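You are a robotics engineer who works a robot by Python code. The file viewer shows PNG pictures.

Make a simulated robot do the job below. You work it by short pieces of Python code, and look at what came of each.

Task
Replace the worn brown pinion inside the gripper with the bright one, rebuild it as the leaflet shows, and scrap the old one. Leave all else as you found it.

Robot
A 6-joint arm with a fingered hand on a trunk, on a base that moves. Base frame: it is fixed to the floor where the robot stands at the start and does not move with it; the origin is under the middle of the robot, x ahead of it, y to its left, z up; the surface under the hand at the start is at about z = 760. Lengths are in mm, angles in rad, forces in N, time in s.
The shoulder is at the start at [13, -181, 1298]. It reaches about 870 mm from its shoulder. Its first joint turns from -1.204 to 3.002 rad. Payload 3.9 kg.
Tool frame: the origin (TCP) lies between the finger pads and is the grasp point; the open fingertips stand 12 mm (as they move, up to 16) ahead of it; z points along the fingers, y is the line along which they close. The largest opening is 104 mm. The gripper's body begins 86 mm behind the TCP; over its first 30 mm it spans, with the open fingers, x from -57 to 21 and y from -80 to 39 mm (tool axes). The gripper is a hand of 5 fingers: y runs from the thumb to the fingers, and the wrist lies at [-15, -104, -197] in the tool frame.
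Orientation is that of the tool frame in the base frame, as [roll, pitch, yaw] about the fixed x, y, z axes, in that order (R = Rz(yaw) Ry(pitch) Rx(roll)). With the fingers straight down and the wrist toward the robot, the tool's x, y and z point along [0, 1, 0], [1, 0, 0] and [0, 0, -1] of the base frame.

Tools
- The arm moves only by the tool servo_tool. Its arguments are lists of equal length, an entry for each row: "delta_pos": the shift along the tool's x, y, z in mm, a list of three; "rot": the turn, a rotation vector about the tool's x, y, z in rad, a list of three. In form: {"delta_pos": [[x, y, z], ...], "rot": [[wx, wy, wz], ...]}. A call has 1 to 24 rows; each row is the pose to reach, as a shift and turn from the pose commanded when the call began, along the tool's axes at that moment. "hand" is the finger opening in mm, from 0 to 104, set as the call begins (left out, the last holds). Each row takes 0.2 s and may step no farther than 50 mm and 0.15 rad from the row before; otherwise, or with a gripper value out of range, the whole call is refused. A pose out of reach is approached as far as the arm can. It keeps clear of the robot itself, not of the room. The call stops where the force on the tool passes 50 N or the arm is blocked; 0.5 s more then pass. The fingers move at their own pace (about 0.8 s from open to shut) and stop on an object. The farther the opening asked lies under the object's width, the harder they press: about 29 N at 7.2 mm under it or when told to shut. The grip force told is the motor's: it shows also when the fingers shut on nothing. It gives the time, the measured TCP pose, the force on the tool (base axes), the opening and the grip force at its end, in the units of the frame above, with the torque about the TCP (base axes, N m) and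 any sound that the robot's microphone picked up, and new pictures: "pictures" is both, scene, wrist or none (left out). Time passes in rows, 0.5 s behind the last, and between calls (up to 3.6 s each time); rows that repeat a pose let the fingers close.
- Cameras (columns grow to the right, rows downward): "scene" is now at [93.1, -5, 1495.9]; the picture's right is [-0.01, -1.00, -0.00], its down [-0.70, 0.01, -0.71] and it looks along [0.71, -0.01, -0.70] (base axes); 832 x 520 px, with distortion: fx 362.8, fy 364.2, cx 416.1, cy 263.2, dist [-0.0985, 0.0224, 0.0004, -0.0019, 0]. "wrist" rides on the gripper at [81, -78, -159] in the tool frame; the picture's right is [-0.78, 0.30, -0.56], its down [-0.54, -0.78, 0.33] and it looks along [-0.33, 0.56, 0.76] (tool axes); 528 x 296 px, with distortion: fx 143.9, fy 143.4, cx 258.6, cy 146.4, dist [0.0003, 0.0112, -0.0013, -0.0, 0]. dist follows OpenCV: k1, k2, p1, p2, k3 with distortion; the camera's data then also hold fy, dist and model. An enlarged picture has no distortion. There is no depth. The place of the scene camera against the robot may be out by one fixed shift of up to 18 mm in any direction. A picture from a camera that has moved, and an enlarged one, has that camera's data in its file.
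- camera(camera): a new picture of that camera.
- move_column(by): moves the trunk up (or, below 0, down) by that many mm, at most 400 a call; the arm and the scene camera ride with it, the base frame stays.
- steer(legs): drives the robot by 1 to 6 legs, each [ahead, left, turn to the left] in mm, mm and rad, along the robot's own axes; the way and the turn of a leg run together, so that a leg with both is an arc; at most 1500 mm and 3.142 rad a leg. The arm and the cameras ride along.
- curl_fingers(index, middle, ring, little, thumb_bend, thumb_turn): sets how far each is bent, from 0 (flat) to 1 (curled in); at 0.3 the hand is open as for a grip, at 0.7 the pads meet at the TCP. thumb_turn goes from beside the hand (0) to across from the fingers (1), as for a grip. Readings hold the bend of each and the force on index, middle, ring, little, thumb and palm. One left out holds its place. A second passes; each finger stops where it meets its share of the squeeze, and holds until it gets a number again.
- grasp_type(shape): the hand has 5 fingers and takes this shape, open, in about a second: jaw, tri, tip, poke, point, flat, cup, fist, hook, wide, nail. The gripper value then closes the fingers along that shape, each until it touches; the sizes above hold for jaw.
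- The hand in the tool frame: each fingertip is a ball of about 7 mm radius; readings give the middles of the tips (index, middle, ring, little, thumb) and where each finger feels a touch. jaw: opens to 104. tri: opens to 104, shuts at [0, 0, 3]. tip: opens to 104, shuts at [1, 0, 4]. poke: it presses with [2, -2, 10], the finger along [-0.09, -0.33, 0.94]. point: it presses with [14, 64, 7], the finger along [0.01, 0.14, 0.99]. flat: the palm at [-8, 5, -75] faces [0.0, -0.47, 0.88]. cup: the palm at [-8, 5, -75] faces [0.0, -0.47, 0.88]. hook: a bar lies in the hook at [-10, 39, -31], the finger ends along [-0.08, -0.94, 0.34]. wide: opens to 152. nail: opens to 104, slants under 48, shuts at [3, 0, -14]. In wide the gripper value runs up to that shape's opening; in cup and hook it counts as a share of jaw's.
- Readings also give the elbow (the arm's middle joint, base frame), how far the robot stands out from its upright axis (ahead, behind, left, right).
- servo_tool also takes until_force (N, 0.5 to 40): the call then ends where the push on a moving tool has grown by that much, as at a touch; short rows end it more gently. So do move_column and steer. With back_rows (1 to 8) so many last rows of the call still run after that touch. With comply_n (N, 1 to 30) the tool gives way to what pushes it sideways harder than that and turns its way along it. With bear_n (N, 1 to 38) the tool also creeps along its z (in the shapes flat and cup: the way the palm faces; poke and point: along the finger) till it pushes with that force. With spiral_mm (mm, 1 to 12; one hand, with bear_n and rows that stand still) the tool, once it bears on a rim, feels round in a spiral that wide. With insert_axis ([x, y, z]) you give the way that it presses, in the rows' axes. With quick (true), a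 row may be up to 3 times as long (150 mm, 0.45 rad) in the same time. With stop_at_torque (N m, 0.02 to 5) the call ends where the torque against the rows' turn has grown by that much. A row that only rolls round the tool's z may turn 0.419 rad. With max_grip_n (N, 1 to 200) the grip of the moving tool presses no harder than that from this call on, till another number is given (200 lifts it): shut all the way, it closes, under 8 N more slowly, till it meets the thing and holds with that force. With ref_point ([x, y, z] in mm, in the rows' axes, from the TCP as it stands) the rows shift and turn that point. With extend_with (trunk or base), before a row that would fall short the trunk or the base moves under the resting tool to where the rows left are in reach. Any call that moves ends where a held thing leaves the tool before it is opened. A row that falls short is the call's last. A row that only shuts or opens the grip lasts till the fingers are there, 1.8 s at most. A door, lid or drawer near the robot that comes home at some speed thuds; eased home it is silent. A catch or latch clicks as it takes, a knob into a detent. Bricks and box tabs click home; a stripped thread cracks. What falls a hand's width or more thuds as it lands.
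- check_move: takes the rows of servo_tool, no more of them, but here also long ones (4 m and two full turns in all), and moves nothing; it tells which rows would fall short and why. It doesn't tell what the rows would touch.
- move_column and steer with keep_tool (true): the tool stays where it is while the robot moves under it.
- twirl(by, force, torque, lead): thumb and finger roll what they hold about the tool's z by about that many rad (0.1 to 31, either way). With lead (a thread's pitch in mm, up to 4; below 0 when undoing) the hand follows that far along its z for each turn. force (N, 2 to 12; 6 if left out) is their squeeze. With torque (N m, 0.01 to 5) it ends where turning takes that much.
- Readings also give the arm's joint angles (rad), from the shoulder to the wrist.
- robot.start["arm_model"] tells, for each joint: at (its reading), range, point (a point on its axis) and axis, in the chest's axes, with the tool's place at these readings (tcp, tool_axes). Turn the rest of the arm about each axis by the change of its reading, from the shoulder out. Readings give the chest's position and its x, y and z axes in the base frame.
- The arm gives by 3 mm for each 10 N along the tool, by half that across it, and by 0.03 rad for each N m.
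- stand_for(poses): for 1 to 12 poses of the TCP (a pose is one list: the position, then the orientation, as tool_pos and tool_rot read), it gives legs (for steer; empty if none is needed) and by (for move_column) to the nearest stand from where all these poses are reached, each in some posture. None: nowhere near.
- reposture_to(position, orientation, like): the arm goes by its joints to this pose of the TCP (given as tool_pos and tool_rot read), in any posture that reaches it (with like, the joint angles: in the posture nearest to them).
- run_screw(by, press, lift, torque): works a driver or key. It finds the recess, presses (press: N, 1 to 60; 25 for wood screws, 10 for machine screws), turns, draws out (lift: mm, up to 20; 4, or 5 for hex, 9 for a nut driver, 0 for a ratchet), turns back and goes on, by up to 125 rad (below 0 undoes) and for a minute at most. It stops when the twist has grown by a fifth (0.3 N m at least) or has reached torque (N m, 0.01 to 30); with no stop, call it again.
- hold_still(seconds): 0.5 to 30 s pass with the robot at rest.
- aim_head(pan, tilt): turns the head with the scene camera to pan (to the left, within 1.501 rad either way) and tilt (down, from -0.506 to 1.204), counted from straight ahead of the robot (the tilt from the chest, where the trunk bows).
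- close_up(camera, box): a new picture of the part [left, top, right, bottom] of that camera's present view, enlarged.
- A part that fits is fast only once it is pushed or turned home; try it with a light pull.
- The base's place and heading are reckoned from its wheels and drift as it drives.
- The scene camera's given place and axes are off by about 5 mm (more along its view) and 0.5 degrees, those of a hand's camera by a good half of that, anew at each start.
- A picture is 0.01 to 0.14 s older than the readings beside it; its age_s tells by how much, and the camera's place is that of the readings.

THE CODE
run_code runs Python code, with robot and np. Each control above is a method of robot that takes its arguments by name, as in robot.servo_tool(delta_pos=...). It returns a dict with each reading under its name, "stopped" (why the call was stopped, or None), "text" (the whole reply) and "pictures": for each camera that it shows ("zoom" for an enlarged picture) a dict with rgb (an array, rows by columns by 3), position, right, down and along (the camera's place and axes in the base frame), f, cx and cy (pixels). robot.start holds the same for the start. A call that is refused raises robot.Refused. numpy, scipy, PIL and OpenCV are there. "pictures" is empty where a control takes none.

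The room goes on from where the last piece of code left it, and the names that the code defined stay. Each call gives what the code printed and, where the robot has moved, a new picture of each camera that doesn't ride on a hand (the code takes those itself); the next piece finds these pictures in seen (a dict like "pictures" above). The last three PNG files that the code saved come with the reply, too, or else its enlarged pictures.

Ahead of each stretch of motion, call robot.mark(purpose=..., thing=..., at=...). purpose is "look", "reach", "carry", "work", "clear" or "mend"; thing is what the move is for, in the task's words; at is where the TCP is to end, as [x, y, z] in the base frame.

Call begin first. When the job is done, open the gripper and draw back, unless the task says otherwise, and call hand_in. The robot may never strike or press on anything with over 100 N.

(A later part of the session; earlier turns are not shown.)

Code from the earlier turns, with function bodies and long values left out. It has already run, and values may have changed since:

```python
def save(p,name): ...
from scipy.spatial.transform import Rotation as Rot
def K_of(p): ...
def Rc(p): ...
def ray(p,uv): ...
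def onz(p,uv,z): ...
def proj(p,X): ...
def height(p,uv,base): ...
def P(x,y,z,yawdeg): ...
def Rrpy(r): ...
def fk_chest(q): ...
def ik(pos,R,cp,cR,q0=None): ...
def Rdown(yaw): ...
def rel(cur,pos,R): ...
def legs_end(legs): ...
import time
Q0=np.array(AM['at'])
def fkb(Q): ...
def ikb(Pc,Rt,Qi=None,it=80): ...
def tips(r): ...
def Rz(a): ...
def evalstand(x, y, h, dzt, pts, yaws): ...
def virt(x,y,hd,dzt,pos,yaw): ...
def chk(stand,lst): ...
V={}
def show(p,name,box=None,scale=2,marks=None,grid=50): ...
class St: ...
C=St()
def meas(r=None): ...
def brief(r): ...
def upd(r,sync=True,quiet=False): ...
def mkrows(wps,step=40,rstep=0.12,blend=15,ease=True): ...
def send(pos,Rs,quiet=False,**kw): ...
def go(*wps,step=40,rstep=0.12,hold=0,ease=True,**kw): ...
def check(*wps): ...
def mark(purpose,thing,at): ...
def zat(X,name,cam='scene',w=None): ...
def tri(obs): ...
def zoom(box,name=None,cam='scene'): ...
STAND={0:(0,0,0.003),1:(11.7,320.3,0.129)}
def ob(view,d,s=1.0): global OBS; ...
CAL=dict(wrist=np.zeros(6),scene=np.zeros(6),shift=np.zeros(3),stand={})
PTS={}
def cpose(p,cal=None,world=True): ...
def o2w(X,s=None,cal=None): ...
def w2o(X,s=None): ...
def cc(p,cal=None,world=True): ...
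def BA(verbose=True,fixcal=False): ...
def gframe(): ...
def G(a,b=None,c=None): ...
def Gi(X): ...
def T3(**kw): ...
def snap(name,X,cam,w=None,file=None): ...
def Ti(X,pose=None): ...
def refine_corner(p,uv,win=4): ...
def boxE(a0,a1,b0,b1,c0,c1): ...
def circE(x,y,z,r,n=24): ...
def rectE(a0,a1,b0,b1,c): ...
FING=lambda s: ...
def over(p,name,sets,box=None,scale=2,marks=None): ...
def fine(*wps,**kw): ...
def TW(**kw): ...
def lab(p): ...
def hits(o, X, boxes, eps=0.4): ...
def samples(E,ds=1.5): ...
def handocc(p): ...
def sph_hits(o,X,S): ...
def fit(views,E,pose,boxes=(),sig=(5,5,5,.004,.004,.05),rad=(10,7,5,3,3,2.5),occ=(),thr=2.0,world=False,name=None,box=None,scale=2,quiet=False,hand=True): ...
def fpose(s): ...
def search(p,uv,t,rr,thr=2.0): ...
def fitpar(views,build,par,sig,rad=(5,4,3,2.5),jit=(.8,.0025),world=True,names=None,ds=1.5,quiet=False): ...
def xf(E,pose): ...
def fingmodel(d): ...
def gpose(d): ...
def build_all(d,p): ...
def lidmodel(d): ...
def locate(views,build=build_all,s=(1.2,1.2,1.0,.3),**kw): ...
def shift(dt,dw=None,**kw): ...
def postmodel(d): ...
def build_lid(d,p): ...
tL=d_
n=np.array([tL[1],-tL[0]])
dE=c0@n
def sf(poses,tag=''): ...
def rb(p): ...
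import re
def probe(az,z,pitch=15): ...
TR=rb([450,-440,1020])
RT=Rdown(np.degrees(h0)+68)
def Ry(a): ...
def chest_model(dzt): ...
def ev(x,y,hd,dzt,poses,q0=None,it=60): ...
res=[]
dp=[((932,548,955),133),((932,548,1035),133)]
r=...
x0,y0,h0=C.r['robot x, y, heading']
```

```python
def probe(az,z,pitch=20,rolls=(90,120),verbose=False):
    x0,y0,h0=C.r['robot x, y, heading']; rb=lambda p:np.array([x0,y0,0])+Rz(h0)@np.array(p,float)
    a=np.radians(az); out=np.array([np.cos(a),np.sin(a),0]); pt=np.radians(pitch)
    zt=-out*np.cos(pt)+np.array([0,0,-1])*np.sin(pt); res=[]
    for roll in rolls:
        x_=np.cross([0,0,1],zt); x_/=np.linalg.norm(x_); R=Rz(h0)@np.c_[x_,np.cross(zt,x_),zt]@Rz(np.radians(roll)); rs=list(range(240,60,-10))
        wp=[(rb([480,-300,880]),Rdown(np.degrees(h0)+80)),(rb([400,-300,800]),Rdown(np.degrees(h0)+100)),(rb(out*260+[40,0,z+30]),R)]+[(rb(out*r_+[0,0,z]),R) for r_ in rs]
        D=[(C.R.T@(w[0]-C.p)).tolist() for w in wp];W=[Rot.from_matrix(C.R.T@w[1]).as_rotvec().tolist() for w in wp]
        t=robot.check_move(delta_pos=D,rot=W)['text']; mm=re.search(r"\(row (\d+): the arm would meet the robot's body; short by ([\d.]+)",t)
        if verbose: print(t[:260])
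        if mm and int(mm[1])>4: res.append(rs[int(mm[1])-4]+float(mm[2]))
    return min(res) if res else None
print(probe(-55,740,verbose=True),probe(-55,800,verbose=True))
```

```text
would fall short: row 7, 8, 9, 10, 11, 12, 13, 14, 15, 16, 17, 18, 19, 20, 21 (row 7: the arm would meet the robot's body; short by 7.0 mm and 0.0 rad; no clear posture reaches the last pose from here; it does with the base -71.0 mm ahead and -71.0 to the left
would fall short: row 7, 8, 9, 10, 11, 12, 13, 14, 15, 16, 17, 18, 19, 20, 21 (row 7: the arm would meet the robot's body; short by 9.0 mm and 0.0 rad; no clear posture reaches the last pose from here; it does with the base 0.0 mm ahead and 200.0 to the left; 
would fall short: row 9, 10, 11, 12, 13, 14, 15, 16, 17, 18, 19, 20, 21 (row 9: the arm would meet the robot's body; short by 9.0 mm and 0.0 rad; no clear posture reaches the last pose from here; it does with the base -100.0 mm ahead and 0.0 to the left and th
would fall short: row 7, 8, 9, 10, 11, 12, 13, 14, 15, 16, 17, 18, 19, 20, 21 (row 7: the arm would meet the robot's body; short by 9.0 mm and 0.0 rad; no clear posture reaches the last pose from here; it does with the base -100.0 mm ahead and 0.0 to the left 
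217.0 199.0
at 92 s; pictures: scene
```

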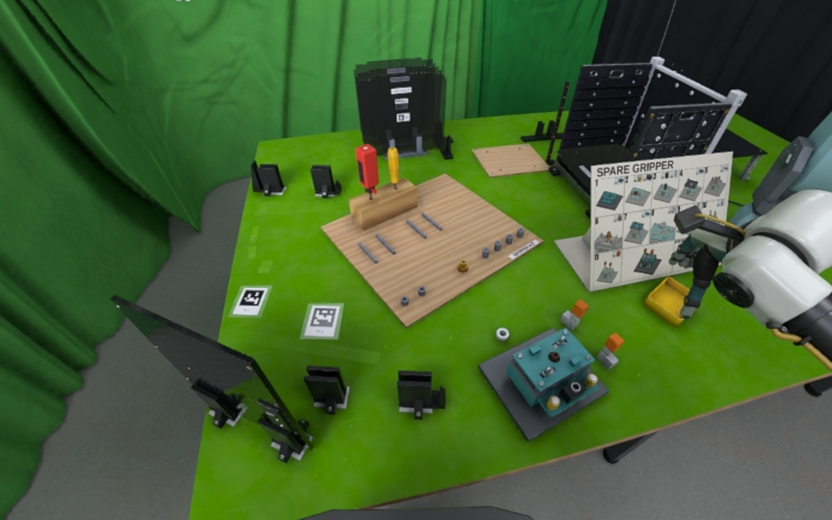

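```python
def leg_to(xw,yw,hd):
    """world target -> one arc leg"""
    x0,y0,h0=C.r['robot x, y, heading']; t=w2o([xw,yw,0]); dh=CAL['stand'].get(C.stand,np.zeros(3))[2]
    phi=np.radians(hd)-dh-h0; d=Rz(h0)[:2,:2].T@(t[:2]-[x0,y0])
    M=np.eye(2) if abs(phi)<1e-4 else np.array([[np.sin(phi),-(1-np.cos(phi))],[1-np.cos(phi),np.sin(phi)]])/phi
    a=np.linalg.solve(M,d); return [float(a[0]),float(a[1]),float(phi)]
def newstand(r):
    old=C.stand; s=max(STAND)+1; STAND[s]=tuple(r['robot x, y, heading'])
    w=o2w([*STAND[s][:2],0],old); dh=CAL['stand'].get(old,np.zeros(3))[2]
    CAL['stand'][s]=np.r_[w[:2]-STAND[s][:2],dh]; C.stand=s; print('stand',s,STAND[s],CAL['stand'][s])
Dxy=n*(dE-160)+tL*185; print(Dxy,leg_to(*Dxy,76))
Q,err,m,sv,el=ev(*Dxy,76,-150,[((932,548,955),133),((932,548,1035),133),((900,520,1035),133),((642,563,922),144),((800,520,1020),133)]); print(Q,err,m,sv,el)
mark('reach','red driver',(642,563,922))
r=upd(robot.move_column(by=-96)); print(r['chest position'],r['chest axes'],r['trunk travel left (down, up)'],r['joint angles'],r['elbow'])
```

```text
[105.51 230.19] [10.803176487631342, -137.68977178828501, 1.1974502315156905]
[[ 1.11  0.9   0.    0.77  0.5  -1.31 -0.07]
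 [ 1.42  0.86  0.    0.63  0.3  -1.41 -0.17]
 [-0.32  2.03  0.    1.22  1.9  -0.73  0.38]
 [-0.03  1.43  0.    2.17  0.84 -1.23  1.07]
 [ 0.22  1.58  0.    1.73  1.19 -1.26  0.77]] [ 0.    0.    0.    5.52 17.56] [0.7  0.59 0.54 0.34 0.75] [30.71 23.61 24.87  4.85  9.72] [[ 590.74  341.63 1067.31]
 [ 588.1   368.57 1127.04]
 [ 600.05  228.07 1269.84]
 [ 615.98  163.28 1096.07]
 [ 620.21  166.88 1153.82]]
t 94.3 pos [517.8 -57.7 889.5] rpy [-176.18    1.6    75.69] F [-0.5, -0.2, -0.8] M [0.03, 0.01, -0.02] w 95.9 gf 0.0 ff [0.0, 0.1, 0.1, 0.0, 0.0, 0.1] stop None
[13.3, 315.6, 1146.1] [[0.9849, 0.1317, -0.1122], [-0.1321, 0.9912, 0.0037], [0.1117, 0.0112, 0.9937]] [-251.0, 207.0] [-0.01, 1.356, 0.0, 2.155, 0.822, -1.281, 1.014] [139.0, -170.6, 1068.0]
at 95 s; pictures: scene
```

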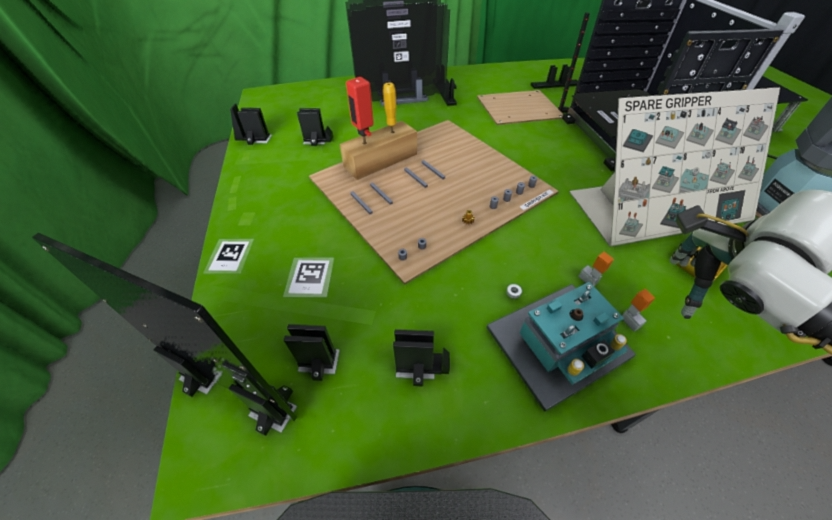

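```python
def chest_model(dzt):
    pit=np.interp(-dzt,[-57,0,54,150,300],[0.0104,0.0104,0.0345,0.112,0.233]); return np.array([-25.5+260*(pit-0.0104),-6,1297+dzt]),Ry(pit)
res=[]; dp=[((932,548,955),133),((932,548,1035),133),((900,535,1035),133)]
for hd,gap in ((40,130),(50,140),(60,150),(68,155),(76,158)):
    for v in range(120,331,30):
      for dzt in (-150,-220,-280):
        c=n*(dE-gap)+tL*v
        Q,err,m,sv,el=ev(c[0],c[1],hd,dzt,dp,it=50)
        if err.max()<1 and np.hypot(gap+100,507-v)>335: res.append((gap,sv.min(),m.min(),hd,v,dzt,c[0],c[1],Q[:,3].min(),Q[:,1].max()))
res.sort(key=lambda r:(-r[1]))
for r in res[:14]: print(np.array(r))
```

```text
[ 158.     26.55    0.43   76.    150.   -150.    118.47  197.62    0.64    0.9 ]
[ 155.     24.97    0.42   68.    240.   -150.     92.85  283.94    0.62    0.86]
[ 158.     24.81    0.49   76.    180.   -150.    108.98  226.08    0.71    2.08]
[ 155.     24.19    0.43   68.    270.   -150.     83.37  312.4     0.63    0.94]
[ 155.     23.6     0.43   68.    210.   -150.    102.34  255.48    0.57    0.79]
[ 158.     21.34    0.44   76.    120.   -150.    127.96  169.16    0.53    0.82]
[ 155.     18.98    0.44   68.    180.   -150.    111.83  227.02    0.49    0.72]
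[ 158.     18.43    0.35   76.    150.   -220.    118.47  197.62    0.49    2.22]
[ 158.     17.79    0.29   76.    180.   -220.    108.98  226.08    0.7     2.28]
[ 158.     17.77    0.37   76.    210.   -150.     99.5   254.54    0.82    2.18]
[ 158.     17.64    0.35   76.    210.   -220.     99.5   254.54    0.74    2.22]
[ 158.     16.7     0.41   76.    240.   -220.     90.01  283.      0.75    2.16]
[ 158.     16.58    0.45   76.    240.   -150.     90.01  283.      0.84    2.11]
[ 155.     16.06    0.29   68.    240.   -220.     92.85  283.94    0.46    0.83]
at 95 s; pictures: none, as the robot has not moved
```

```python
Dxy=n*(dE-152)+tL*235; DH=70; print(Dxy)
for p,yw in [((600,-380,1000),70),((590,-450,1020),65),((580,-480,1030),62),((600,-500,1030),62),((570,-520,1030),62)]:
    pw=np.r_[Dxy,0]+Rz(np.radians(DH))@p
    Q,err,m,sv,el=ev(*Dxy,DH,-150,[(pw,yw+DH)]); print(p,pw,Q[0],err,m,sv,el[0])
Q,err,m,sv,el=ev(*Dxy,DH,-150,[((932,548,955),133),((932,548,1035),133),((900,535,1035),133),((850,580,1035),133),((800,600,1035),133)]); print(Q,err,m,sv,el)
```

```text
[ 97.28 280.15]
(600, -380, 1000) [ 659.58  714.   1000.  ] [ 0.98  0.34  0.    1.61  0.12 -1.86  0.24] [0.] [0.14] [85.78] [474.77 460.38 966.11]
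(590, -450, 1020) [ 721.93  680.66 1020.  ] [ 1.03  0.49  0.    1.53  0.22 -1.84  0.27] [0.] [0.17] [78.4] [516.54 435.6  990.63]
(580, -480, 1030) [ 746.71  661.   1030.  ] [ 1.04  0.56  0.    1.5   0.25 -1.84  0.29] [0.] [0.17] [74.11] [ 531.98  423.11 1000.97]
(600, -500, 1030) [ 772.34  672.96 1030.  ] [ 1.12  0.55  0.    1.35  0.22 -1.75  0.22] [0.] [0.25] [75.28] [ 532.83  435.73 1018.95]
(570, -520, 1030) [ 780.87  637.92 1030.  ] [ 1.04  0.66  0.    1.45  0.35 -1.79  0.26] [0.] [0.22] [67.98] [ 551.78  399.14 1010.87]
[[ 1.12  0.87  0.    0.85  0.53 -1.35 -0.11]
 [ 1.41  0.83  0.    0.72  0.37 -1.46 -0.19]
 [ 1.12  0.93  0.    1.12  0.58 -1.59  0.01]
 [ 1.05  0.85  0.    1.31  0.53 -1.68  0.15]
 [ 0.97  0.8   0.    1.51  0.51 -1.77  0.28]] [0. 0. 0. 0. 0.] [0.66 0.55 0.42 0.33 0.24] [36.28 30.08 42.89 53.41 57.06] [[ 588.56  354.28 1056.83]
 [ 589.22  381.84 1112.63]
 [ 596.1   335.27 1064.22]
 [ 583.59  352.55 1039.39]
 [ 574.15  354.7  1017.2 ]]
at 95 s; pictures: none, as the robot has not moved
```

```python
x0,y0,h0=C.r['robot x, y, heading']
def rb(p): 
    x0,y0,h0=C.r['robot x, y, heading']; return np.array([x0,y0,0])+Rz(h0)@np.array(p,float)
def hdg(): return np.degrees(C.r['robot x, y, heading'][2])
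C.p,C.R=meas()
wp=[(rb([540,-440,950]),Rdown(hdg()+64)),(rb([560,-505,1035]),Rdown(hdg()+62))]
if 'every row' in check(*wp):
    r=go(*wp,step=40); print(r['joint angles'],r['elbow'])
    mark('reach','red driver',(765,632,1035))
    r=upd(robot.steer(legs=[leg_to(*Dxy,DH)])); newstand(r); print(r['chest position'],r['chest axes'])
    r=upd(robot.aim_head(pan=-0.95,tilt=0.62),sync=False,quiet=True)
```

```text
every row is in reach
t 99.7 pos [ 631.1 -110.5 1031.9] rpy [-179.97   -0.06   69.39] F [-0.2, 0.0, -0.6] M [-0.02, 0.03, -0.01] w 95.9 gf 0.0 ff [0.0, 0.1, 0.1, 0.0, 0.0, 0.1] stop None
   > joints allow a turn about the tool's z of: [0.698, -0.175]
[-0.305, 2.299, 0.0, 1.703, 1.604, -0.614, 1.054] [226.4, -86.2, 1331.6]
t 106.0 pos [ 789.2  181.8 1034.1] rpy [179.97   0.    95.91] F [-0.3, -0.1, 0.1] M [0.01, 0.02, -0.02] w 95.9 gf 0.1 ff [0.0, 0.0, 0.0, 0.1, 0.0, 0.0] stop stopped in leg 1: the robot was blocked (the scanner: something stands in the base's way); the commanded pose is now the measured one
   > stops so far: 1
   > stopped in leg 1: the robot was blocked (the scanner: something stands in the base's way); the commanded pose is now the measured one
stand 2 (43.2, 287.8, 0.6) [0. 0. 0.]
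[47.4, 286.8, 1145.4] [[0.8207, 0.5599, -0.1137], [-0.5632, 0.8263, 0.0038], [0.0961, 0.0609, 0.9935]]
at 108 s; pictures: scene
```

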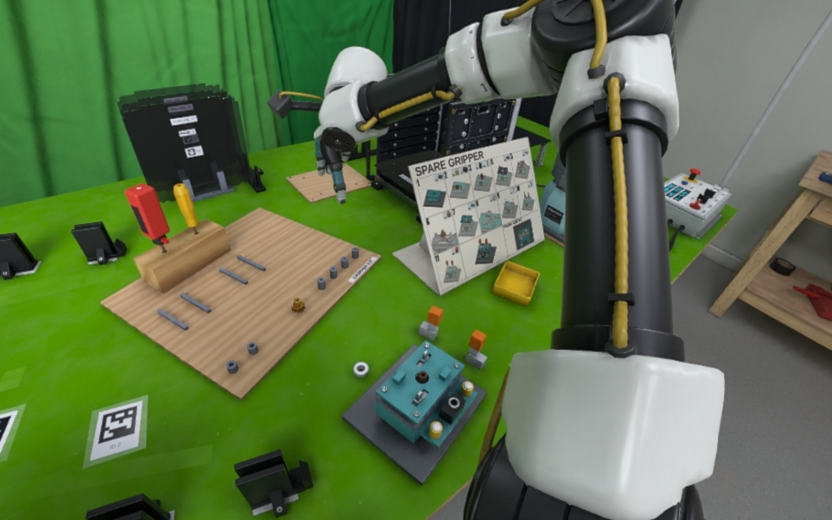

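```python
print(C.r['trunk travel left (down, up)'],C.r['joint angles'],C.r['stands out'])
for (u,v,z) in [(600,50,1150),(560,50,1150),(580,50,1200),(540,50,1200),(640,50,1100),(700,100,955),(725,100,955),(725,225,955),(700,225,955)]:
    q=n*(dE+u)+tL*v; sf([P(q[0],q[1],z,130)],(u,v,z))
```

```text
[-251.0, 206.0] [-0.302, 2.297, 0.0, 1.705, 1.6, -0.616, 1.056] [622.0, 320.0, 287.0, 583.0]
(600, 50, 1150) [ 85.55 225.9 ] hd 64 by -100.0 gap 180 v 187
(560, 50, 1150) [ 85.55 225.9 ] hd 64 by -100.0 gap 180 v 187
(580, 50, 1200) [ 23.65 183.55] hd 64 by 200.0 gap 252 v 167
(540, 50, 1200) [ 43.2 287.8] hd 34 by 200.0 gap 201 v 259
(640, 50, 1100) [127.9 164. ] hd 94 by -100.0 gap 160 v 115
(700, 100, 955) None
(725, 100, 955) None
(725, 225, 955) None
(700, 225, 955) [284.31 997.99] hd 19 by 0.0 gap -252 v 857
at 113 s; pictures: scene
```

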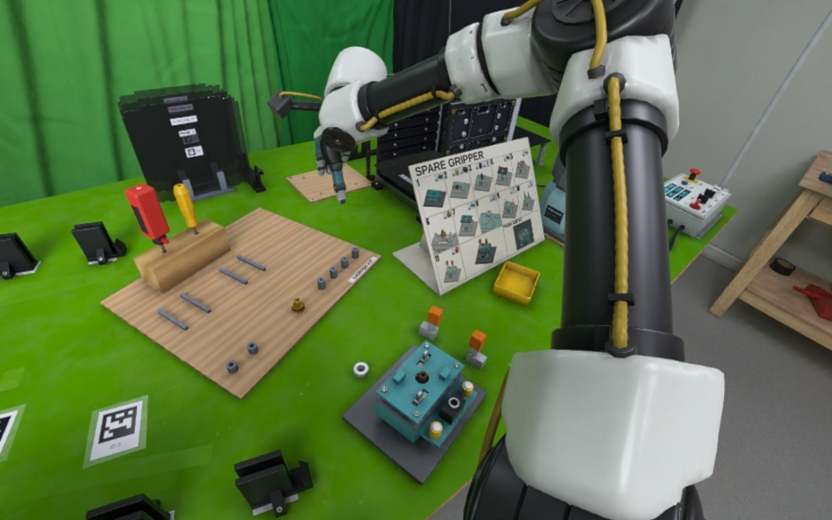

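```python
qn=np.array(C.r['joint angles'])
Q,err,m,sv,el=ev(43.2,287.8,34.4,-150,[(meas()[0],95.9)],q0=qn); print(Q,err)
for d in (-200,-220,-250):
    Q,err,m,sv,el=ev(43.2,287.8,34.4,d,[(meas()[0],95.9),((789,182,980),95.9)],q0=qn); print(d,Q,err,m,sv)
res=[]; dp=[((932,548,958),133),((928,546,1030),133)]
for hd in (62,70,78,86,94):
  for gap in (140,150,160):
    for v in range(90,271,30):
      for dzt in (-210,-250):
        c=n*(dE-gap)+tL*v
        for br,q0 in (('dn',np.array([1.1,.85,0,.8,.5,-1.35,-.1])),('up',qn)):
            Q,err,m,sv,el=ev(c[0],c[1],hd,dzt,dp,q0=q0,it=40)
            if err.max()<1 and np.hypot(gap+100,521-v)>335: res.append((gap,sv.min(),m.min(),hd,v,dzt,c[0],c[1],Q[:,3].min(),Q[:,1].min(),Q[:,1].max()))
res.sort(key=lambda r:(-r[1]))
for gp in (160,150,140):
  for d in (-210,-250):
    for r in [r for r in res if r[0]==gp and r[5]==d][:3]: print(np.array(r))
```

```text
[[-0.32  2.3   0.    1.7   1.6  -0.6   1.06]] [0.]
-200 [[-0.17  2.34  0.    1.68  1.76 -0.69  0.92]
 [-0.24  2.24  0.    1.74  1.53 -0.64  1.09]] [0. 0.] [0.23 0.32] [38.26 40.05]
-220 [[-0.12  2.36  0.    1.66  1.83 -0.72  0.87]
 [-0.17  2.25  0.    1.74  1.59 -0.68  1.03]] [0. 0.] [0.21 0.31] [39.   40.38]
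-250 [[-0.06  2.4   0.    1.62  1.93 -0.76  0.78]
 [-0.09  2.28  0.    1.72  1.69 -0.72  0.96]] [0. 0.] [0.17 0.28] [40.45 40.82]
[ 160.     26.54    0.45   78.    180.   -210.    107.09  225.44    0.71    0.92    1.  ]
[ 160.     26.25    0.49   78.    150.   -210.    116.58  196.98    0.66    0.86    0.92]
[ 160.     25.11    0.43   78.    210.   -210.     97.6   253.9     0.74    0.98    1.07]
[ 160.     20.61    0.45   78.    180.   -250.    107.09  225.44    0.56    0.88    0.98]
[ 160.     20.1     0.43   78.    210.   -250.     97.6   253.9     0.58    0.93    1.05]
[ 160.     19.54    0.45   86.    120.   -250.    126.06  168.52    0.57    0.96    1.09]
[ 150.     32.89    0.42   78.    150.   -210.    126.06  200.15    0.8     0.88    0.95]
[ 150.     32.41    0.45   78.    120.   -210.    135.55  171.69    0.74    0.81    0.87]
[ 150.     32.35    0.44   70.    210.   -210.    107.09  257.07    0.73    0.78    0.83]
[ 150.     28.77    0.39   78.    150.   -250.    126.06  200.15    0.69    0.84    0.94]
[ 150.     28.45    0.36   78.    180.   -250.    116.57  228.61    0.73    0.9     1.02]
[ 150.     26.99    0.44   78.    120.   -250.    135.55  171.69    0.62    0.79    0.86]
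[ 140.     39.37    0.4    70.    180.   -210.    126.06  231.77    0.82    0.74    0.79]
[ 140.     38.69    0.38   70.    210.   -210.    116.57  260.23    0.86    0.8     0.86]
[ 140.     38.24    0.44   70.    150.   -210.    135.55  203.31    0.76    0.68    0.72]
[ 140.     34.91    0.37   70.    180.   -250.    126.06  231.77    0.73    0.72    0.78]
[ 140.     34.85    0.35   70.    210.   -250.    116.57  260.23    0.76    0.77    0.85]
[ 140.     34.63    0.36   78.    120.   -250.    145.04  174.85    0.76    0.8     0.89]
at 113 s; pictures: none, as the robot has not moved
```

```python
scr=[G(a,b,0)*[1,1,0]+[0,0,z] for (a,b,z) in [(-55,31,1065),(-55,-31,1065),(55,-31,1065),(55,31,1065),(-55,-31,1010),(55,-31,1010),(55,31,1010)]]
hol=[(805,223,955),(898,124,955),(898,124,1005),(805,223,1005)]
def evs(x,y,hd,dzt,pts,yaws,q0):
    Q,err,m,sv,el=ev(x,y,hd,dzt,[(p,w) for p in pts for w in yaws],q0=q0,it=35)
    br=np.sign(Q[:,1]-np.pi/2)==np.sign(q0[1]-np.pi/2)
    sc=np.where((err<1)&br,np.minimum(m,sv/80),-1); return sc.reshape(len(pts),len(yaws))
res=[]; t0=time.time()
for hd in (30,45,60,75,90):
  for gap in (160,220,280):
    for v in range(-350,151,70):
      for dzt in (-250,):
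        c=n*(dE-gap)+tL*v; yaws=np.arange(hd+30,hd+181,15)
        m=evs(c[0],c[1],hd,dzt,scr+hol,yaws,qn); ms=m[:7].min(0); mh=m[7:].min(0)
        res.append((min(ms.max(),mh.max()),hd,gap,v,dzt,c[0],c[1],ms.max(),yaws[ms.argmax()],mh.max(),yaws[mh.argmax()]))
res.sort(reverse=True); print(time.time()-t0)
for r in res[:8]: print(np.array(r))
res=[]
for hd in (82,90,98):
  for gap in (220,250,280):
    for v in range(-450,-299,30):
        c=n*(dE-gap)+tL*v; yaws=np.arange(hd+30,hd+181,10)
        if np.hypot(gap+103,v+518)<335: continue
        m=evs(c[0],c[1],hd,55,scr+hol,yaws,Q0); ms=m[:7].min(0); mh=m[7:].min(0)
        res.append((min(ms.max(),mh.max()),hd,gap,v,55,c[0],c[1],ms.max(),yaws[ms.argmax()],mh.max(),yaws[mh.argmax()]))
res.sort(reverse=True)
for r in res[:5]: print(np.array(r))
```

```text
7.57465934753418
[  -1.     90.    280.    140.   -250.      5.9   149.54   -1.    120.     -1.    120.  ]
[  -1.     90.    280.     70.   -250.     28.04   83.14   -1.    120.     -1.    120.  ]
[  -1.     90.    280.      0.   -250.     50.18   16.73   -1.    120.     -1.    120.  ]
[  -1.     90.    280.    -70.   -250.     72.32  -49.68   -1.    120.     -1.    120.  ]
[  -1.     90.    280.   -140.   -250.     94.46 -116.08   -1.    120.     -1.    120.  ]
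[  -1.     90.    280.   -210.   -250.    116.6  -182.49   -1.    120.     -1.    120.  ]
[  -1.     90.    280.   -280.   -250.    138.74 -248.9    -1.    120.     -1.    120.  ]
[  -1.     90.    280.   -350.   -250.    160.88 -315.3    -1.    120.      0.27  135.  ]
[   0.22   98.    250.   -450.     55.    220.96 -400.68    0.28  228.      0.22  138.  ]
[   0.22   98.    250.   -420.     55.    211.48 -372.22    0.22  248.      0.55  128.  ]
[   0.21   98.    220.   -420.     55.    239.94 -362.73    0.21  238.      0.53  128.  ]
[   0.2    90.    280.   -360.     55.    164.04 -324.79    0.2   240.      0.41  130.  ]
[   0.18   90.    250.   -420.     55.    211.48 -372.22    0.21  210.      0.18  140.  ]
at 113 s; pictures: none, as the robot has not moved
```

```python
def jpath(x,y,hd,dzt,qa,qb,N=9):
    h=np.radians(hd); c,Rc_=chest_model(dzt); Rw=Rz(h)@Rc_; cw=np.array([x,y,0])+Rz(h)@c
    Q=qa+np.linspace(0,1,N)[:,None]*(qb-qa); p,R,ax,pt=fkb(Q)
    return np.c_[cw+p@Rw.T,(Rw@R)[:,:,2],cw+pt[:,2]@Rw.T]
qd=np.array([1.1,.6,0,1.3,.3,-1.7,.2])
for pr,yw in [((620,-430,1040),66),((600,-480,1040),62)]:
    pw=rb(pr); Q,err,m,sv,el=ev(43.2,287.8,34.4,-150,[(pw,yw+34.4)],q0=qd); print(pw,Q,err,m); print(jpath(43.2,287.8,34.4,-150,qn,Q[0]))
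Dxy=n*(dE-150)+tL*172; DH=76; print('D',Dxy)
for pr,yw in [((600,-480,1040),62),((620,-480,1000),62),((570,-520,1034),62)]:
    pw=np.r_[Dxy,0]+Rz(np.radians(DH))@pr
    Q,err,m,sv,el=ev(*Dxy,DH,-250,[(pw,yw+DH)],q0=qd); print(pr,pw,Q[0],err,m,sv,el[0])
```

```text
[ 797.7   282.98 1040.  ] [[ 1.15  0.39  0.    1.39  0.12 -1.82  0.21]] [0.] [0.19]
[[ 787.29  182.16 1040.96    0.01   -0.01   -1.    415.03   20.31 1333.95]
 [ 804.9   107.64 1067.72    0.1    -0.02   -1.    398.43  -45.55 1289.04]
 [ 813.45   47.87 1068.51    0.15   -0.03   -0.99  389.15  -86.46 1225.23]
 [ 818.45   13.32 1048.9     0.18   -0.03   -0.98  391.1   -97.8  1152.83]
 [ 823.38   11.1  1019.39    0.17   -0.02   -0.99  404.8   -78.46 1083.63]
 [ 828.49   43.22  993.14    0.13   -0.01   -0.99  427.34  -30.97 1028.81]
 [ 830.33  105.84  982.82    0.09    0.01   -1.    452.87   38.86  997.01]
 [ 822.58  189.9   997.46    0.04    0.01   -1.    473.74  122.87  992.78]
 [ 797.7   282.98 1040.      0.      0.     -1.    482.02  211.67 1015.82]]
[ 809.43  230.42 1040.  ] [[ 1.13  0.51  0.    1.39  0.19 -1.8   0.24]] [0.] [0.2]
[[ 787.29  182.16 1040.96    0.01   -0.01   -1.    415.03   20.31 1333.95]
 [ 804.97  109.6  1071.25    0.1    -0.02   -0.99  398.28  -42.88 1292.95]
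 [ 813.53   49.1  1077.26    0.16   -0.03   -0.99  388.52  -83.83 1234.26]
 [ 818.11   10.26 1063.23    0.18   -0.04   -0.98  389.4   -98.34 1166.84]
 [ 822.32    0.1  1037.84    0.18   -0.04   -0.98  401.7   -85.08 1101.  ]
 [ 827.13   21.46 1012.61    0.14   -0.02   -0.99  423.24  -45.77 1046.79]
 [ 830.23   72.15  999.24    0.1    -0.     -1.    449.19   15.08 1012.34]
 [ 826.55  145.24 1006.92    0.05    0.01   -1.    472.96   90.81 1002.58]
 [ 809.43  230.42 1040.     -0.     -0.     -1.    487.33  173.52 1018.38]]
D [119.1  221.02]
(600, -480, 1040) [ 730.    687.07 1040.  ] [ 1.47  0.48  0.    1.31  0.1  -1.97  0.14] [0.] [0.04] [75.22] [531.23 479.27 986.52]
(620, -480, 1000) [ 734.84  706.48 1000.  ] [ 1.4   0.47  0.    1.29  0.11 -1.88  0.17] [0.] [0.13] [76.37] [528.13 475.8  963.57]
(570, -520, 1034) [ 761.55  648.29 1034.  ] [ 1.42  0.62  0.    1.37  0.24 -1.98  0.14] [0.] [0.03] [66.33] [561.76 445.47 977.76]
at 113 s; pictures: none, as the robot has not moved
```

```python
res=[]; t0=time.time()
for hd in (30,45,60,75,90):
  for gap in (215,260,310):
    for v in range(-420,211,70):
      for dzt in (50,-80):
        if np.hypot(gap+103,v+518)<335: continue
        c=n*(dE-gap)+tL*v; yaws=np.arange(hd+30,hd+181,15)
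        m=evs(c[0],c[1],hd,dzt,scr+hol,yaws,qn); ms=m[:7].min(0); mh=m[7:].min(0)
        res.append((min(ms.max(),mh.max()),hd,gap,v,dzt,c[0],c[1],ms.max(),yaws[ms.argmax()],mh.max(),yaws[mh.argmax()]))
res.sort(reverse=True); print(time.time()-t0)
for r in res[:8]: print(np.array(r))
Q,err,m,sv,el=ev(*Dxy,DH,-250,[((932,548,958),133),((928,546,1030),133),((880,560,1030),135),((761,648,1034),138),((830,600,1034),136)],q0=qn); print(Q,err,m,sv)
qa=Q[3]
for pw,yw in [((800,640,1030),138),((850,600,1030),136),((900,570,1030),134)]:
    Q,err,m,sv,el=ev(*Dxy,DH,-250,[(pw,yw)],q0=qd); print(pw,Q,err,m); print(jpath(*Dxy,DH,-250,qa,Q[0])[:,[0,1,2,3,4,8]])
```

```text
17.241692304611206
[ -1.    90.   310.   210.    50.   -44.7  206.46  -1.   120.    -1.   120.  ]
[ -1.    90.   310.   210.   -80.   -44.7  206.46  -1.   120.    -1.   120.  ]
[ -1.    90.   310.   140.    50.   -22.56 140.05  -1.   120.    -1.   120.  ]
[ -1.    90.   310.   140.   -80.   -22.56 140.05  -1.   120.    -1.   120.  ]
[ -1.    90.   310.    70.    50.    -0.42  73.65  -1.   120.    -1.   120.  ]
[ -1.    90.   310.    70.   -80.    -0.42  73.65  -1.   120.    -1.   120.  ]
[ -1.    90.   310.     0.    50.    21.72   7.24  -1.   120.    -1.   120.  ]
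[ -1.    90.   310.     0.   -80.    21.72   7.24  -1.   120.    -1.   120.  ]
[[-0.36  2.17  0.    1.01  2.24 -0.74  0.17]
 [-0.35  2.27  0.    0.84  2.4  -0.91  0.05]
 [-0.1   2.2   0.    1.22  2.06 -0.87  0.34]
 [-0.13  2.44  0.    1.52  2.04 -0.73  0.68]
 [-0.1   2.29  0.    1.37  2.02 -0.82  0.51]] [0. 0. 0. 0. 0.] [0.4  0.3  0.36 0.13 0.28] [22.29 22.6  32.   37.91 36.3 ]
(800, 640, 1030) [[ 1.46  0.67  0.    1.23  0.26 -1.89  0.07]] [0.] [0.12]
[[ 761.    648.   1034.      0.      0.   1270.96]
 [ 826.49  583.31 1066.36    0.07    0.04 1235.08]
 [ 877.58  525.19 1068.61    0.11    0.06 1179.33]
 [ 912.13  486.34 1047.61    0.12    0.07 1113.61]
 [ 928.51  474.98 1015.3     0.11    0.07 1049.55]
 [ 925.64  492.75  986.09    0.08    0.07  998.43]
 [ 903.04  534.23  973.53    0.04    0.05  969.19]
 [ 860.88  588.14  987.1     0.01    0.03  966.88]
 [ 800.    640.   1030.      0.      0.    991.74]]
(850, 600, 1030) [[ 1.49  0.77  0.    1.12  0.3  -1.83  0.01]] [0.] [0.18]
[[ 761.    648.   1034.      0.      0.   1270.96]
 [ 829.51  584.21 1077.72    0.08    0.05 1238.72]
 [ 885.06  521.53 1089.84    0.14    0.08 1187.29]
 [ 925.12  474.04 1074.98    0.16    0.1  1125.88]
 [ 947.75  452.28 1043.83    0.15    0.1  1065.33]
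 [ 951.71  460.4  1010.9     0.11    0.09 1016.31]
 [ 936.47  495.09  990.98    0.07    0.07  987.49]
 [ 902.27  546.32  995.54    0.02    0.04  984.07]
 [ 850.    600.   1030.     -0.     -0.   1006.9 ]]
(900, 570, 1030) [[ 1.63  0.81  0.    0.87  0.23 -1.7  -0.11]] [0.] [0.3]
[[ 761.    648.   1034.      0.      0.   1270.96]
 [ 840.42  582.34 1098.39    0.12    0.09 1240.93]
 [ 906.92  508.14 1123.94    0.2     0.14 1190.83]
 [ 956.73  445.46 1112.16    0.24    0.16 1130.73]
 [ 987.06  411.11 1074.55    0.23    0.15 1072.46]
 [ 996.28  413.52 1029.8     0.17    0.14 1027.42]
 [ 984.03  450.03  998.22    0.1     0.11 1004.62]
 [ 951.27  508.18  995.76    0.03    0.06 1008.98]
 [ 900.    570.   1030.      0.      0.   1040.49]]
at 113 s; pictures: none, as the robot has not moved
```

```python
mark('reach','red driver',(850,440,1034))
r=upd(robot.move_column(by=-100,keep_tool=True)); print(r['chest position'],r['chest axes'],r['trunk travel left (down, up)'],r['joint angles'],r['elbow'])
x0,y0,h0=r['robot x, y, heading']; print('chest in robot frame',Rz(h0).T@(np.array(r['chest position'])-[x0,y0,0]),'pitch',-r['chest axes'][0][2])
```

```text
t 115.2 pos [ 788.9  180.7 1035.8] rpy [179.97   0.    95.91] F [0.1, 0.1, 0.6] M [0.03, 0.0, 0.01] w 95.9 gf 0.0 ff [0.1, 0.1, 0.1, 0.0, 0.0, 0.0] stop None
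   > stops so far: 1
[77.4, 307.5, 1039.4] [[0.8008, 0.5468, -0.2444], [-0.5632, 0.8263, 0.0037], [0.204, 0.1347, 0.9697]] [-151.0, 306.0] [0.079, 2.368, 0.0, 1.665, 1.895, -0.82, 0.789] [392.1, 29.5, 1259.9]
chest in robot frame [  39.35   -3.05 1039.4 ] pitch 0.2444
at 115 s; pictures: scene
```

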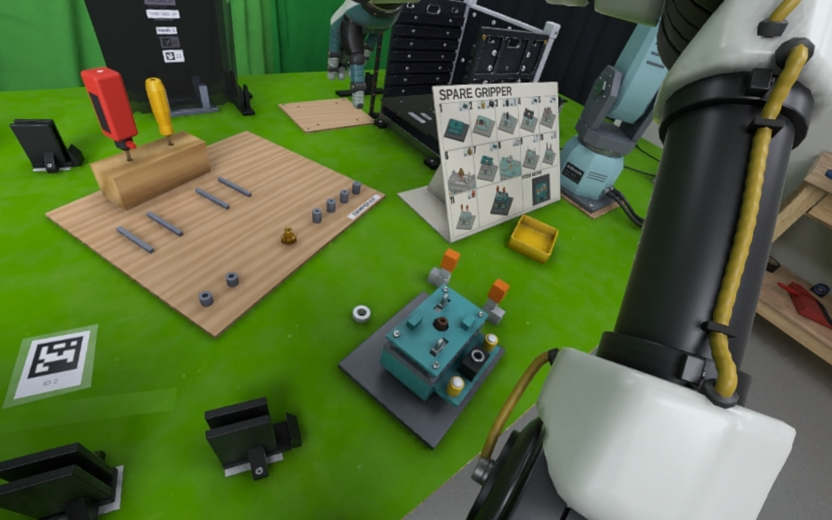

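```python
def chest_model(dzt):
    d=[-57,0,54,150,250]; pit=np.interp(-dzt,d,[0.0104,0.0104,0.0345,0.112,0.247]); cx=np.interp(-dzt,d,[-25.5,-25.5,-18.3,1,39.3]); dz=np.interp(-dzt,d,[0,0,-1,-1,-7.6])
    return np.array([cx,-5,1297+dzt+dz]),Ry(pit)
qn=np.array(C.r['joint angles'])
res=[]; dp=[((932,548,958),133),((928,546,1030),133)]
for hd in (58,64,70,76):
  for gap in (145,155,165):
    for v in range(130,271,20):
        c=n*(dE-gap)+tL*v
        Q,err,m,sv,el=ev(c[0],c[1],hd,-250,dp,q0=np.array([1.3,.85,0,.8,.5,-1.35,-.1]),it=40)
        if err.max()<1: res.append((gap,sv.min(),m.min(),hd,v,c[0],c[1],Q[:,3].min(),Q[:,1].max()))
res.sort(key=lambda r:(-r[1]))
for gp in (165,155,145):
    for r in [r for r in res if r[0]==gp][:4]: print(np.array(r))
Dxy=n*(dE-155)+tL*185; DH=74; print(Dxy)
for hd in (54,58):
  for az,rad,z in ((-50,850,1035),(-52,865,1040),(-46,830,1035)):
    pw=np.r_[Dxy+rad*np.array([np.cos(np.radians(az+hd)),np.sin(np.radians(az+hd))]),z]
    Q,err,m,sv,el=ev(*Dxy,hd,-250,[(pw,59+hd)],q0=qd); print(hd,pw,Q,err,m); print(jpath(*Dxy,hd,-250,qn,Q[0],7)[:,[0,1,2,8]].round().tolist())
```

```text
[165.    19.96   0.44  76.   190.    99.18 233.35   0.54   0.97]
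[165.    19.78   0.45  76.   170.   105.51 214.37   0.52   0.92]
[165.    19.28   0.43  76.   210.    92.86 252.32   0.55   1.01]
[165.    18.48   0.45  76.   150.   111.83 195.4    0.49   0.88]
[155.    29.03   0.38  76.   150.   121.32 198.56   0.67   0.91]
[155.    29.01   0.36  76.   170.   114.99 217.54   0.7    0.96]
[155.    28.3    0.35  76.   190.   108.67 236.51   0.72   1.01]
[155.    28.17   0.4   70.   190.   108.67 236.51   0.63   0.81]
[145.    36.25   0.34  70.   170.   124.48 220.7    0.75   0.79]
[145.    36.14   0.32  70.   190.   118.15 239.67   0.77   0.84]
[145.    35.58   0.36  70.   150.   130.81 201.73   0.72   0.75]
[145.    35.52   0.33  76.   130.   137.13 182.75   0.78   0.88]
[110.25 231.77]
54 [ 958.18  291.06 1035.  ] [[ 1.67  0.79  0.    0.95  0.24 -1.78 -0.08]] [0.] [0.23]
[[847.0, 384.0, 1040.0, 1260.0], [910.0, 283.0, 1106.0, 1203.0], [953.0, 186.0, 1115.0, 1126.0], [980.0, 131.0, 1078.0, 1052.0], [994.0, 137.0, 1030.0, 1003.0], [989.0, 200.0, 1007.0, 994.0], [958.0, 291.0, 1035.0, 1028.0]]
54 [ 974.72  261.96 1040.  ] [[ 1.79  0.81  0.    0.78  0.18 -1.7  -0.18]] [0.] [0.3]
[[847.0, 384.0, 1040.0, 1260.0], [918.0, 274.0, 1124.0, 1204.0], [963.0, 160.0, 1139.0, 1127.0], [992.0, 92.0, 1097.0, 1056.0], [1007.0, 96.0, 1037.0, 1012.0], [1004.0, 165.0, 1009.0, 1012.0], [975.0, 262.0, 1040.0, 1055.0]]
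54 [ 932.17  347.28 1035.  ] [[ 1.61  0.7   0.    1.08  0.2  -1.84  0.02]] [0.] [0.17]
[[847.0, 384.0, 1040.0, 1260.0], [906.0, 287.0, 1090.0, 1198.0], [947.0, 204.0, 1089.0, 1116.0], [972.0, 165.0, 1052.0, 1039.0], [983.0, 185.0, 1010.0, 987.0], [972.0, 255.0, 998.0, 976.0], [932.0, 347.0, 1035.0, 1009.0]]
58 [ 951.98  350.06 1035.  ] [[ 1.67  0.79  0.    0.95  0.24 -1.78 -0.08]] [0.] [0.23]
[[835.0, 436.0, 1040.0, 1260.0], [905.0, 338.0, 1106.0, 1203.0], [954.0, 245.0, 1115.0, 1126.0], [985.0, 191.0, 1078.0, 1052.0], [998.0, 199.0, 1030.0, 1003.0], [989.0, 262.0, 1007.0, 994.0], [952.0, 350.0, 1035.0, 1028.0]]
58 [ 970.51  322.18 1040.  ] [[ 1.79  0.81  0.    0.78  0.18 -1.7  -0.18]] [0.] [0.3]
[[835.0, 436.0, 1040.0, 1260.0], [913.0, 330.0, 1124.0, 1204.0], [966.0, 220.0, 1139.0, 1127.0], [999.0, 154.0, 1097.0, 1056.0], [1014.0, 159.0, 1037.0, 1012.0], [1007.0, 227.0, 1009.0, 1012.0], [971.0, 322.0, 1040.0, 1055.0]]
58 [ 922.11  404.33 1035.  ] [[ 1.61  0.7   0.    1.08  0.2  -1.84  0.02]] [0.] [0.17]
[[835.0, 436.0, 1040.0, 1260.0], [900.0, 343.0, 1090.0, 1198.0], [947.0, 262.0, 1089.0, 1116.0], [975.0, 225.0, 1052.0, 1039.0], [984.0, 246.0, 1010.0, 987.0], [968.0, 315.0, 998.0, 976.0], [922.0, 404.0, 1035.0, 1009.0]]
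at 115 s; pictures: none, as the robot has not moved
```

```python
mark('reach','red driver',(835,436,1036))
r=upd(robot.steer(legs=[leg_to(*Dxy,58)])); newstand(r); print(r['joint angles'])
if not r['stopped']:
    x0,y0,h0=r['robot x, y, heading']; az=np.radians(-50)+h0
    pw=np.array([x0+850*np.cos(az),y0+850*np.sin(az),1040]); yw=np.degrees(h0)+59
    mark('reach','red driver',pw)
    r=upd(robot.reposture_to(position=pw.tolist(),orientation=[np.pi,0,float(np.radians(yw))],like=[1.67,.79,0,.95,.24,-1.78,-.08])); print(r['joint angles'],r['elbow'],r['chest position'])
```

```text
t 118.0 pos [ 839.6  431.8 1034.1] rpy [-179.97    0.06  119.69] F [-0.7, -0.5, 0.6] M [0.03, -0.02, -0.01] w 95.9 gf 0.0 ff [0.0, 0.0, 0.0, 0.0, 0.0, 0.0] stop None
   > stops so far: 1
stand 3 (110.2, 231.8, 1.005) [0. 0. 0.]
[0.075, 2.368, 0.0, 1.665, 1.895, -0.819, 0.791]
t 122.7 pos [ 953.   344.9 1038.6] rpy [-180.02    0.06  116.65] F [0.4, -0.1, 0.4] M [0.0, 0.0, 0.02] w 95.9 gf 0.0 ff [0.1, 0.0, 0.0, 0.0, 0.1, 0.0] stop None
   > stops so far: 1
[1.696, 0.787, 0.0, 0.956, 0.215, -1.792, -0.091] [628.0, 272.2, 1034.5] [135.9, 261.2, 1039.8]
at 123 s; pictures: scene
```

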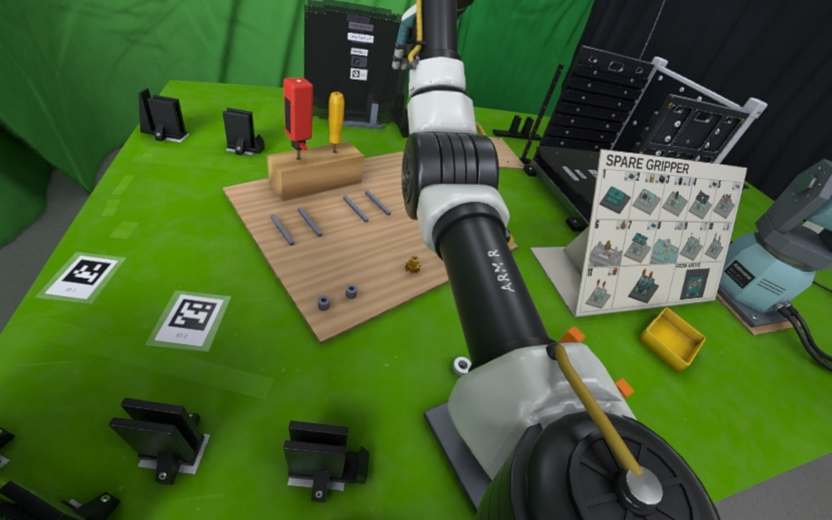

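```python
z=snap('wd3',(945,535,900),'wrist',w=110); show(z,'a1.png')
z=snap('d3',(945,535,900),'scene',w=170); show(z,'a2.png',scale=1.3,marks=proj(cc(z),[PTS[k] for k in ('dtop','ytop','dh','yh','k1','k2','k3','k4')]))
z=snap('c3',(590,500,765),'scene',w=230); show(z,'a3.png',scale=1.3,marks=proj(cc(z),[PTS[k] for k in ('t1','t2','t3','t4','d1','d2','bF')]))
```

```text
at 128 s; pictures: a1.png, a2.png, a3.png
```

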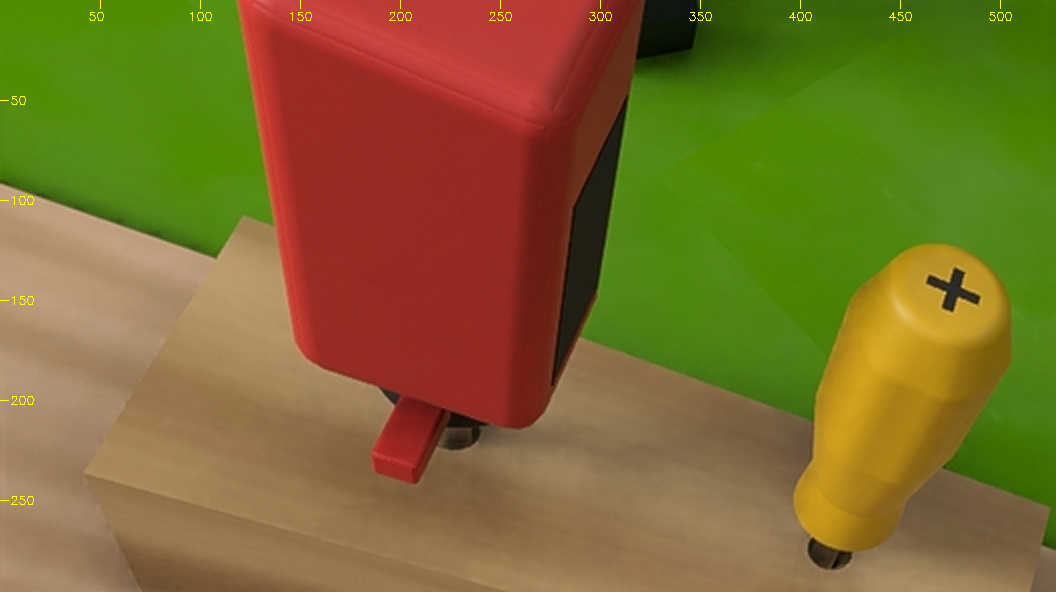

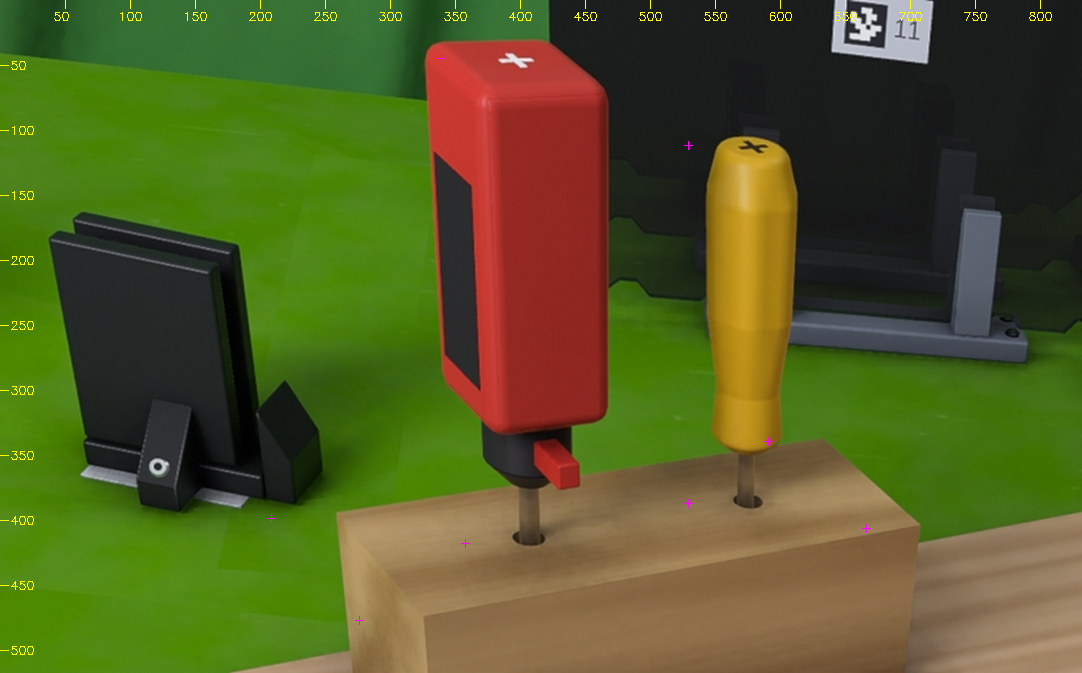

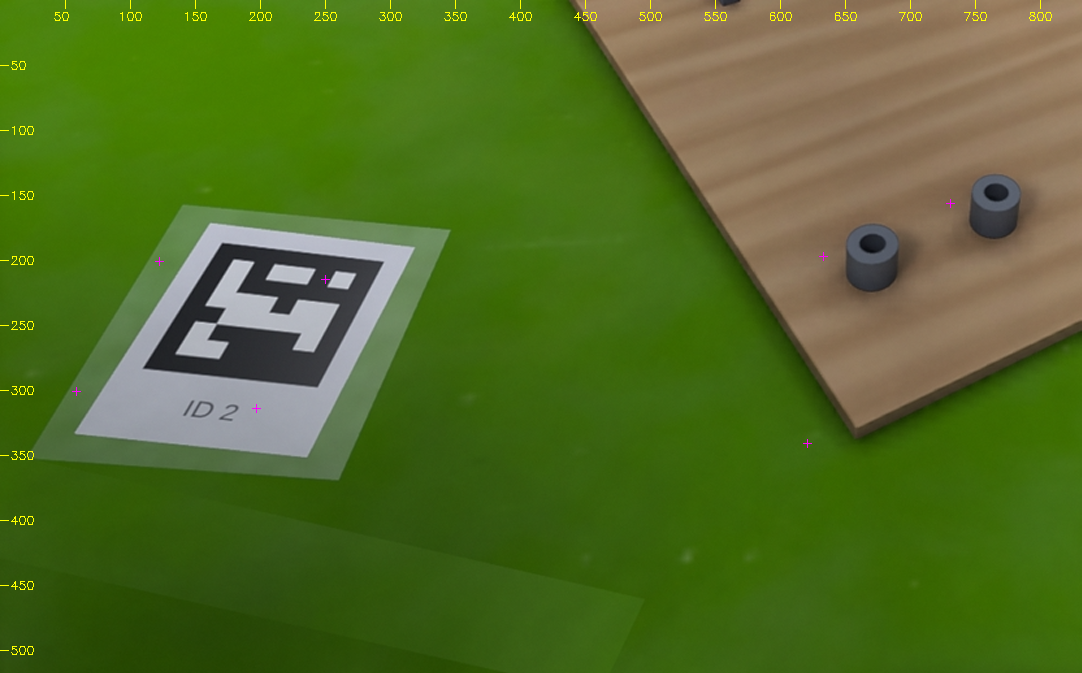

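```python
ob('d3',dict(dtop=(396,46),ytop=(578.5,112.5),dh=(406,413.5),yh=(575,385.5),k1=(326,474),k2=(707.5,403),k3=(259,394),k4=(633,338)),1.2)
ob('c3',dict(t1=(170.5,186.5),t2=(295,201),t3=(244.5,297.5),t4=(109.5,283),p1=(161.5,171),p2=(319,190),p3=(235.5,351.5),p4=(57,333),d1=(671,186.5),d2=(766,147.5),bF=(658,329)),1.0)
ob('wd3',dict(ytop=(476.5,144.5),yh=(415,276),k1=(42,236),k3=(122,107.5),k4=(524.5,253.5)),1.0)
import inspect
sd=BA()
for k in ('dtop','dh','yh','ytop','k1','k2','k3','k4'): print(k,PTS[k],w2o(PTS[k]),sd[k])
x0,y0,h0=C.r['robot x, y, heading']; w=o2w([x0,y0,0]); print('robot world',w,np.degrees(h0+CAL['stand'][3][2]),'gap',dE-w[:2]@n,'v',w[:2]@tL)
for nm,a,b in (('bar end top-left',(424,360),(186,227)),('bar end top-right',(444.5,358.5),(208,233)),('bar end bot-left',(429.5,376),(186.5,235.5))):
    print(nm,tri([(cc(V['d3']),a),(cc(V['wd3']),b)]))
```

```text
cost 72.72195409259245 379
wrist [0.04 0.02 1.85] [-0.12  0.11 -0.11] sd [0.48 0.49 0.98]
scene [  2.68   6.56 -11.83] [-0.4  -0.01 -0.65] shift [ 0.82 -3.91 -2.81]
stand 0 [-0.23 -1.81] -0.32820696518912806
stand 3 [-0.78 -0.98] 0.6800356568783691
{'b0': 2.3, 'c1': 0.5, 'c3': 0.4, 'd0': 3.9, 'd1': 1.4, 'd3': 1.3, 'g0b': 3.7, 'g1': 3.7, 'h0': 0.5, 'h1': 0.5, 'w1': 3.4, 'w2': 1.4, 'wc1': 0.4, 'wd3': 0.7, 'wh1': 0.5, 'wt1': 0.5, 'fix0hand1i': 6.5, 'fix1hand1t': 3.1, 'fix2whand1': 2.4, 'fix3whand1': 2.3, 'fix4whand1': 4.8, 'fix5whand1t': 5.5, 'fix6hand0': 1.6, 'fix7w2': 1.0, 'fix8w2': 2.3, 'fix9g2': 1.5, 'fix10g2': 3.6, 'fix11g2': 2.4}
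dtop [930.56 547.11 996.75] [935.04 538.32 996.75] [2.45 1.7  1.55]
dh [929.79 548.31 840.95] [934.28 539.53 840.95] [1.87 1.58 1.31]
yh [987.76 486.18 840.95] [991.51 476.73 840.95] [1.83 1.62 1.31]
ytop [986.46 488.58 967.04] [990.23 479.14 967.04] [1.74 1.59 1.46]
k1 [869.48 562.58 840.93] [874.15 554.52 840.93] [1.7  1.43 1.3 ]
k2 [997.83 423.59 840.94] [1000.84  414.01  840.94] [2.12 1.58 1.31]
k3 [920.43 610.12 840.94] [925.66 601.46 840.94] [1.83 1.62 1.31]
k4 [1048.51  471.6   840.94] [1052.08  461.42  840.94] [2.01 1.76 1.31]
robot world [109.32 230.71   0.  ] 58.262294067526106 gap 156.21333557173227 v 184.29412486296908
bar end top-left (array([906.19, 530.93, 881.56]), np.float64(0.8086160814257904))
bar end top-right (array([911.36, 524.71, 881.77]), np.float64(0.10993984853266868))
bar end bot-left (array([905.78, 529.41, 875.25]), np.float64(0.0050707265549191265))
at 128 s; pictures: none, as the robot has not moved
```

```python
Dxy=n*(dE-153)+tL*185; DH=72
mark('reach','red driver',(905,545,1039))
r=upd(robot.steer(legs=[leg_to(*Dxy,DH)])); newstand(r); print(r['joint angles'])
DC=np.array([930.3,547.5,0])
z=snap('wd4',w2o(DC+[0,0,930]),'wrist',w=200); show(z,'a1.png',marks=proj(cc(z),[PTS[k] for k in ('dtop','ytop','dh','yh','k1','k2','k3','k4')]))
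z=snap('d4',w2o(DC+[0,0,930]),'scene',w=190); show(z,'a2.png',scale=1.3,marks=proj(cc(z),[PTS[k] for k in ('dtop','ytop','dh','yh','k1','k2','k3','k4')]))
```

```text
t 130.5 pos [ 916.8  508.8 1038.4] rpy [-179.97   -0.17  127.88] F [-0.2, -0.1, 0.9] M [0.01, 0.03, -0.01] w 95.9 gf 0.0 ff [0.0, 0.1, 0.0, 0.0, 0.0, 0.0] stop stopped in leg 1: the robot was blocked (no touch is felt); the commanded pose is now the measured one
   > the trunk leant on something, up to 36 N
   > stops so far: 2
   > stopped in leg 1: the robot was blocked (no touch is felt); the commanded pose is now the measured one
stand 4 (115.0, 233.4, 1.207) [-0.8  -0.93  0.01]
[1.693, 0.785, 0.0, 0.958, 0.215, -1.791, -0.089]
at 133 s; pictures: scene, a1.png, a2.png
```

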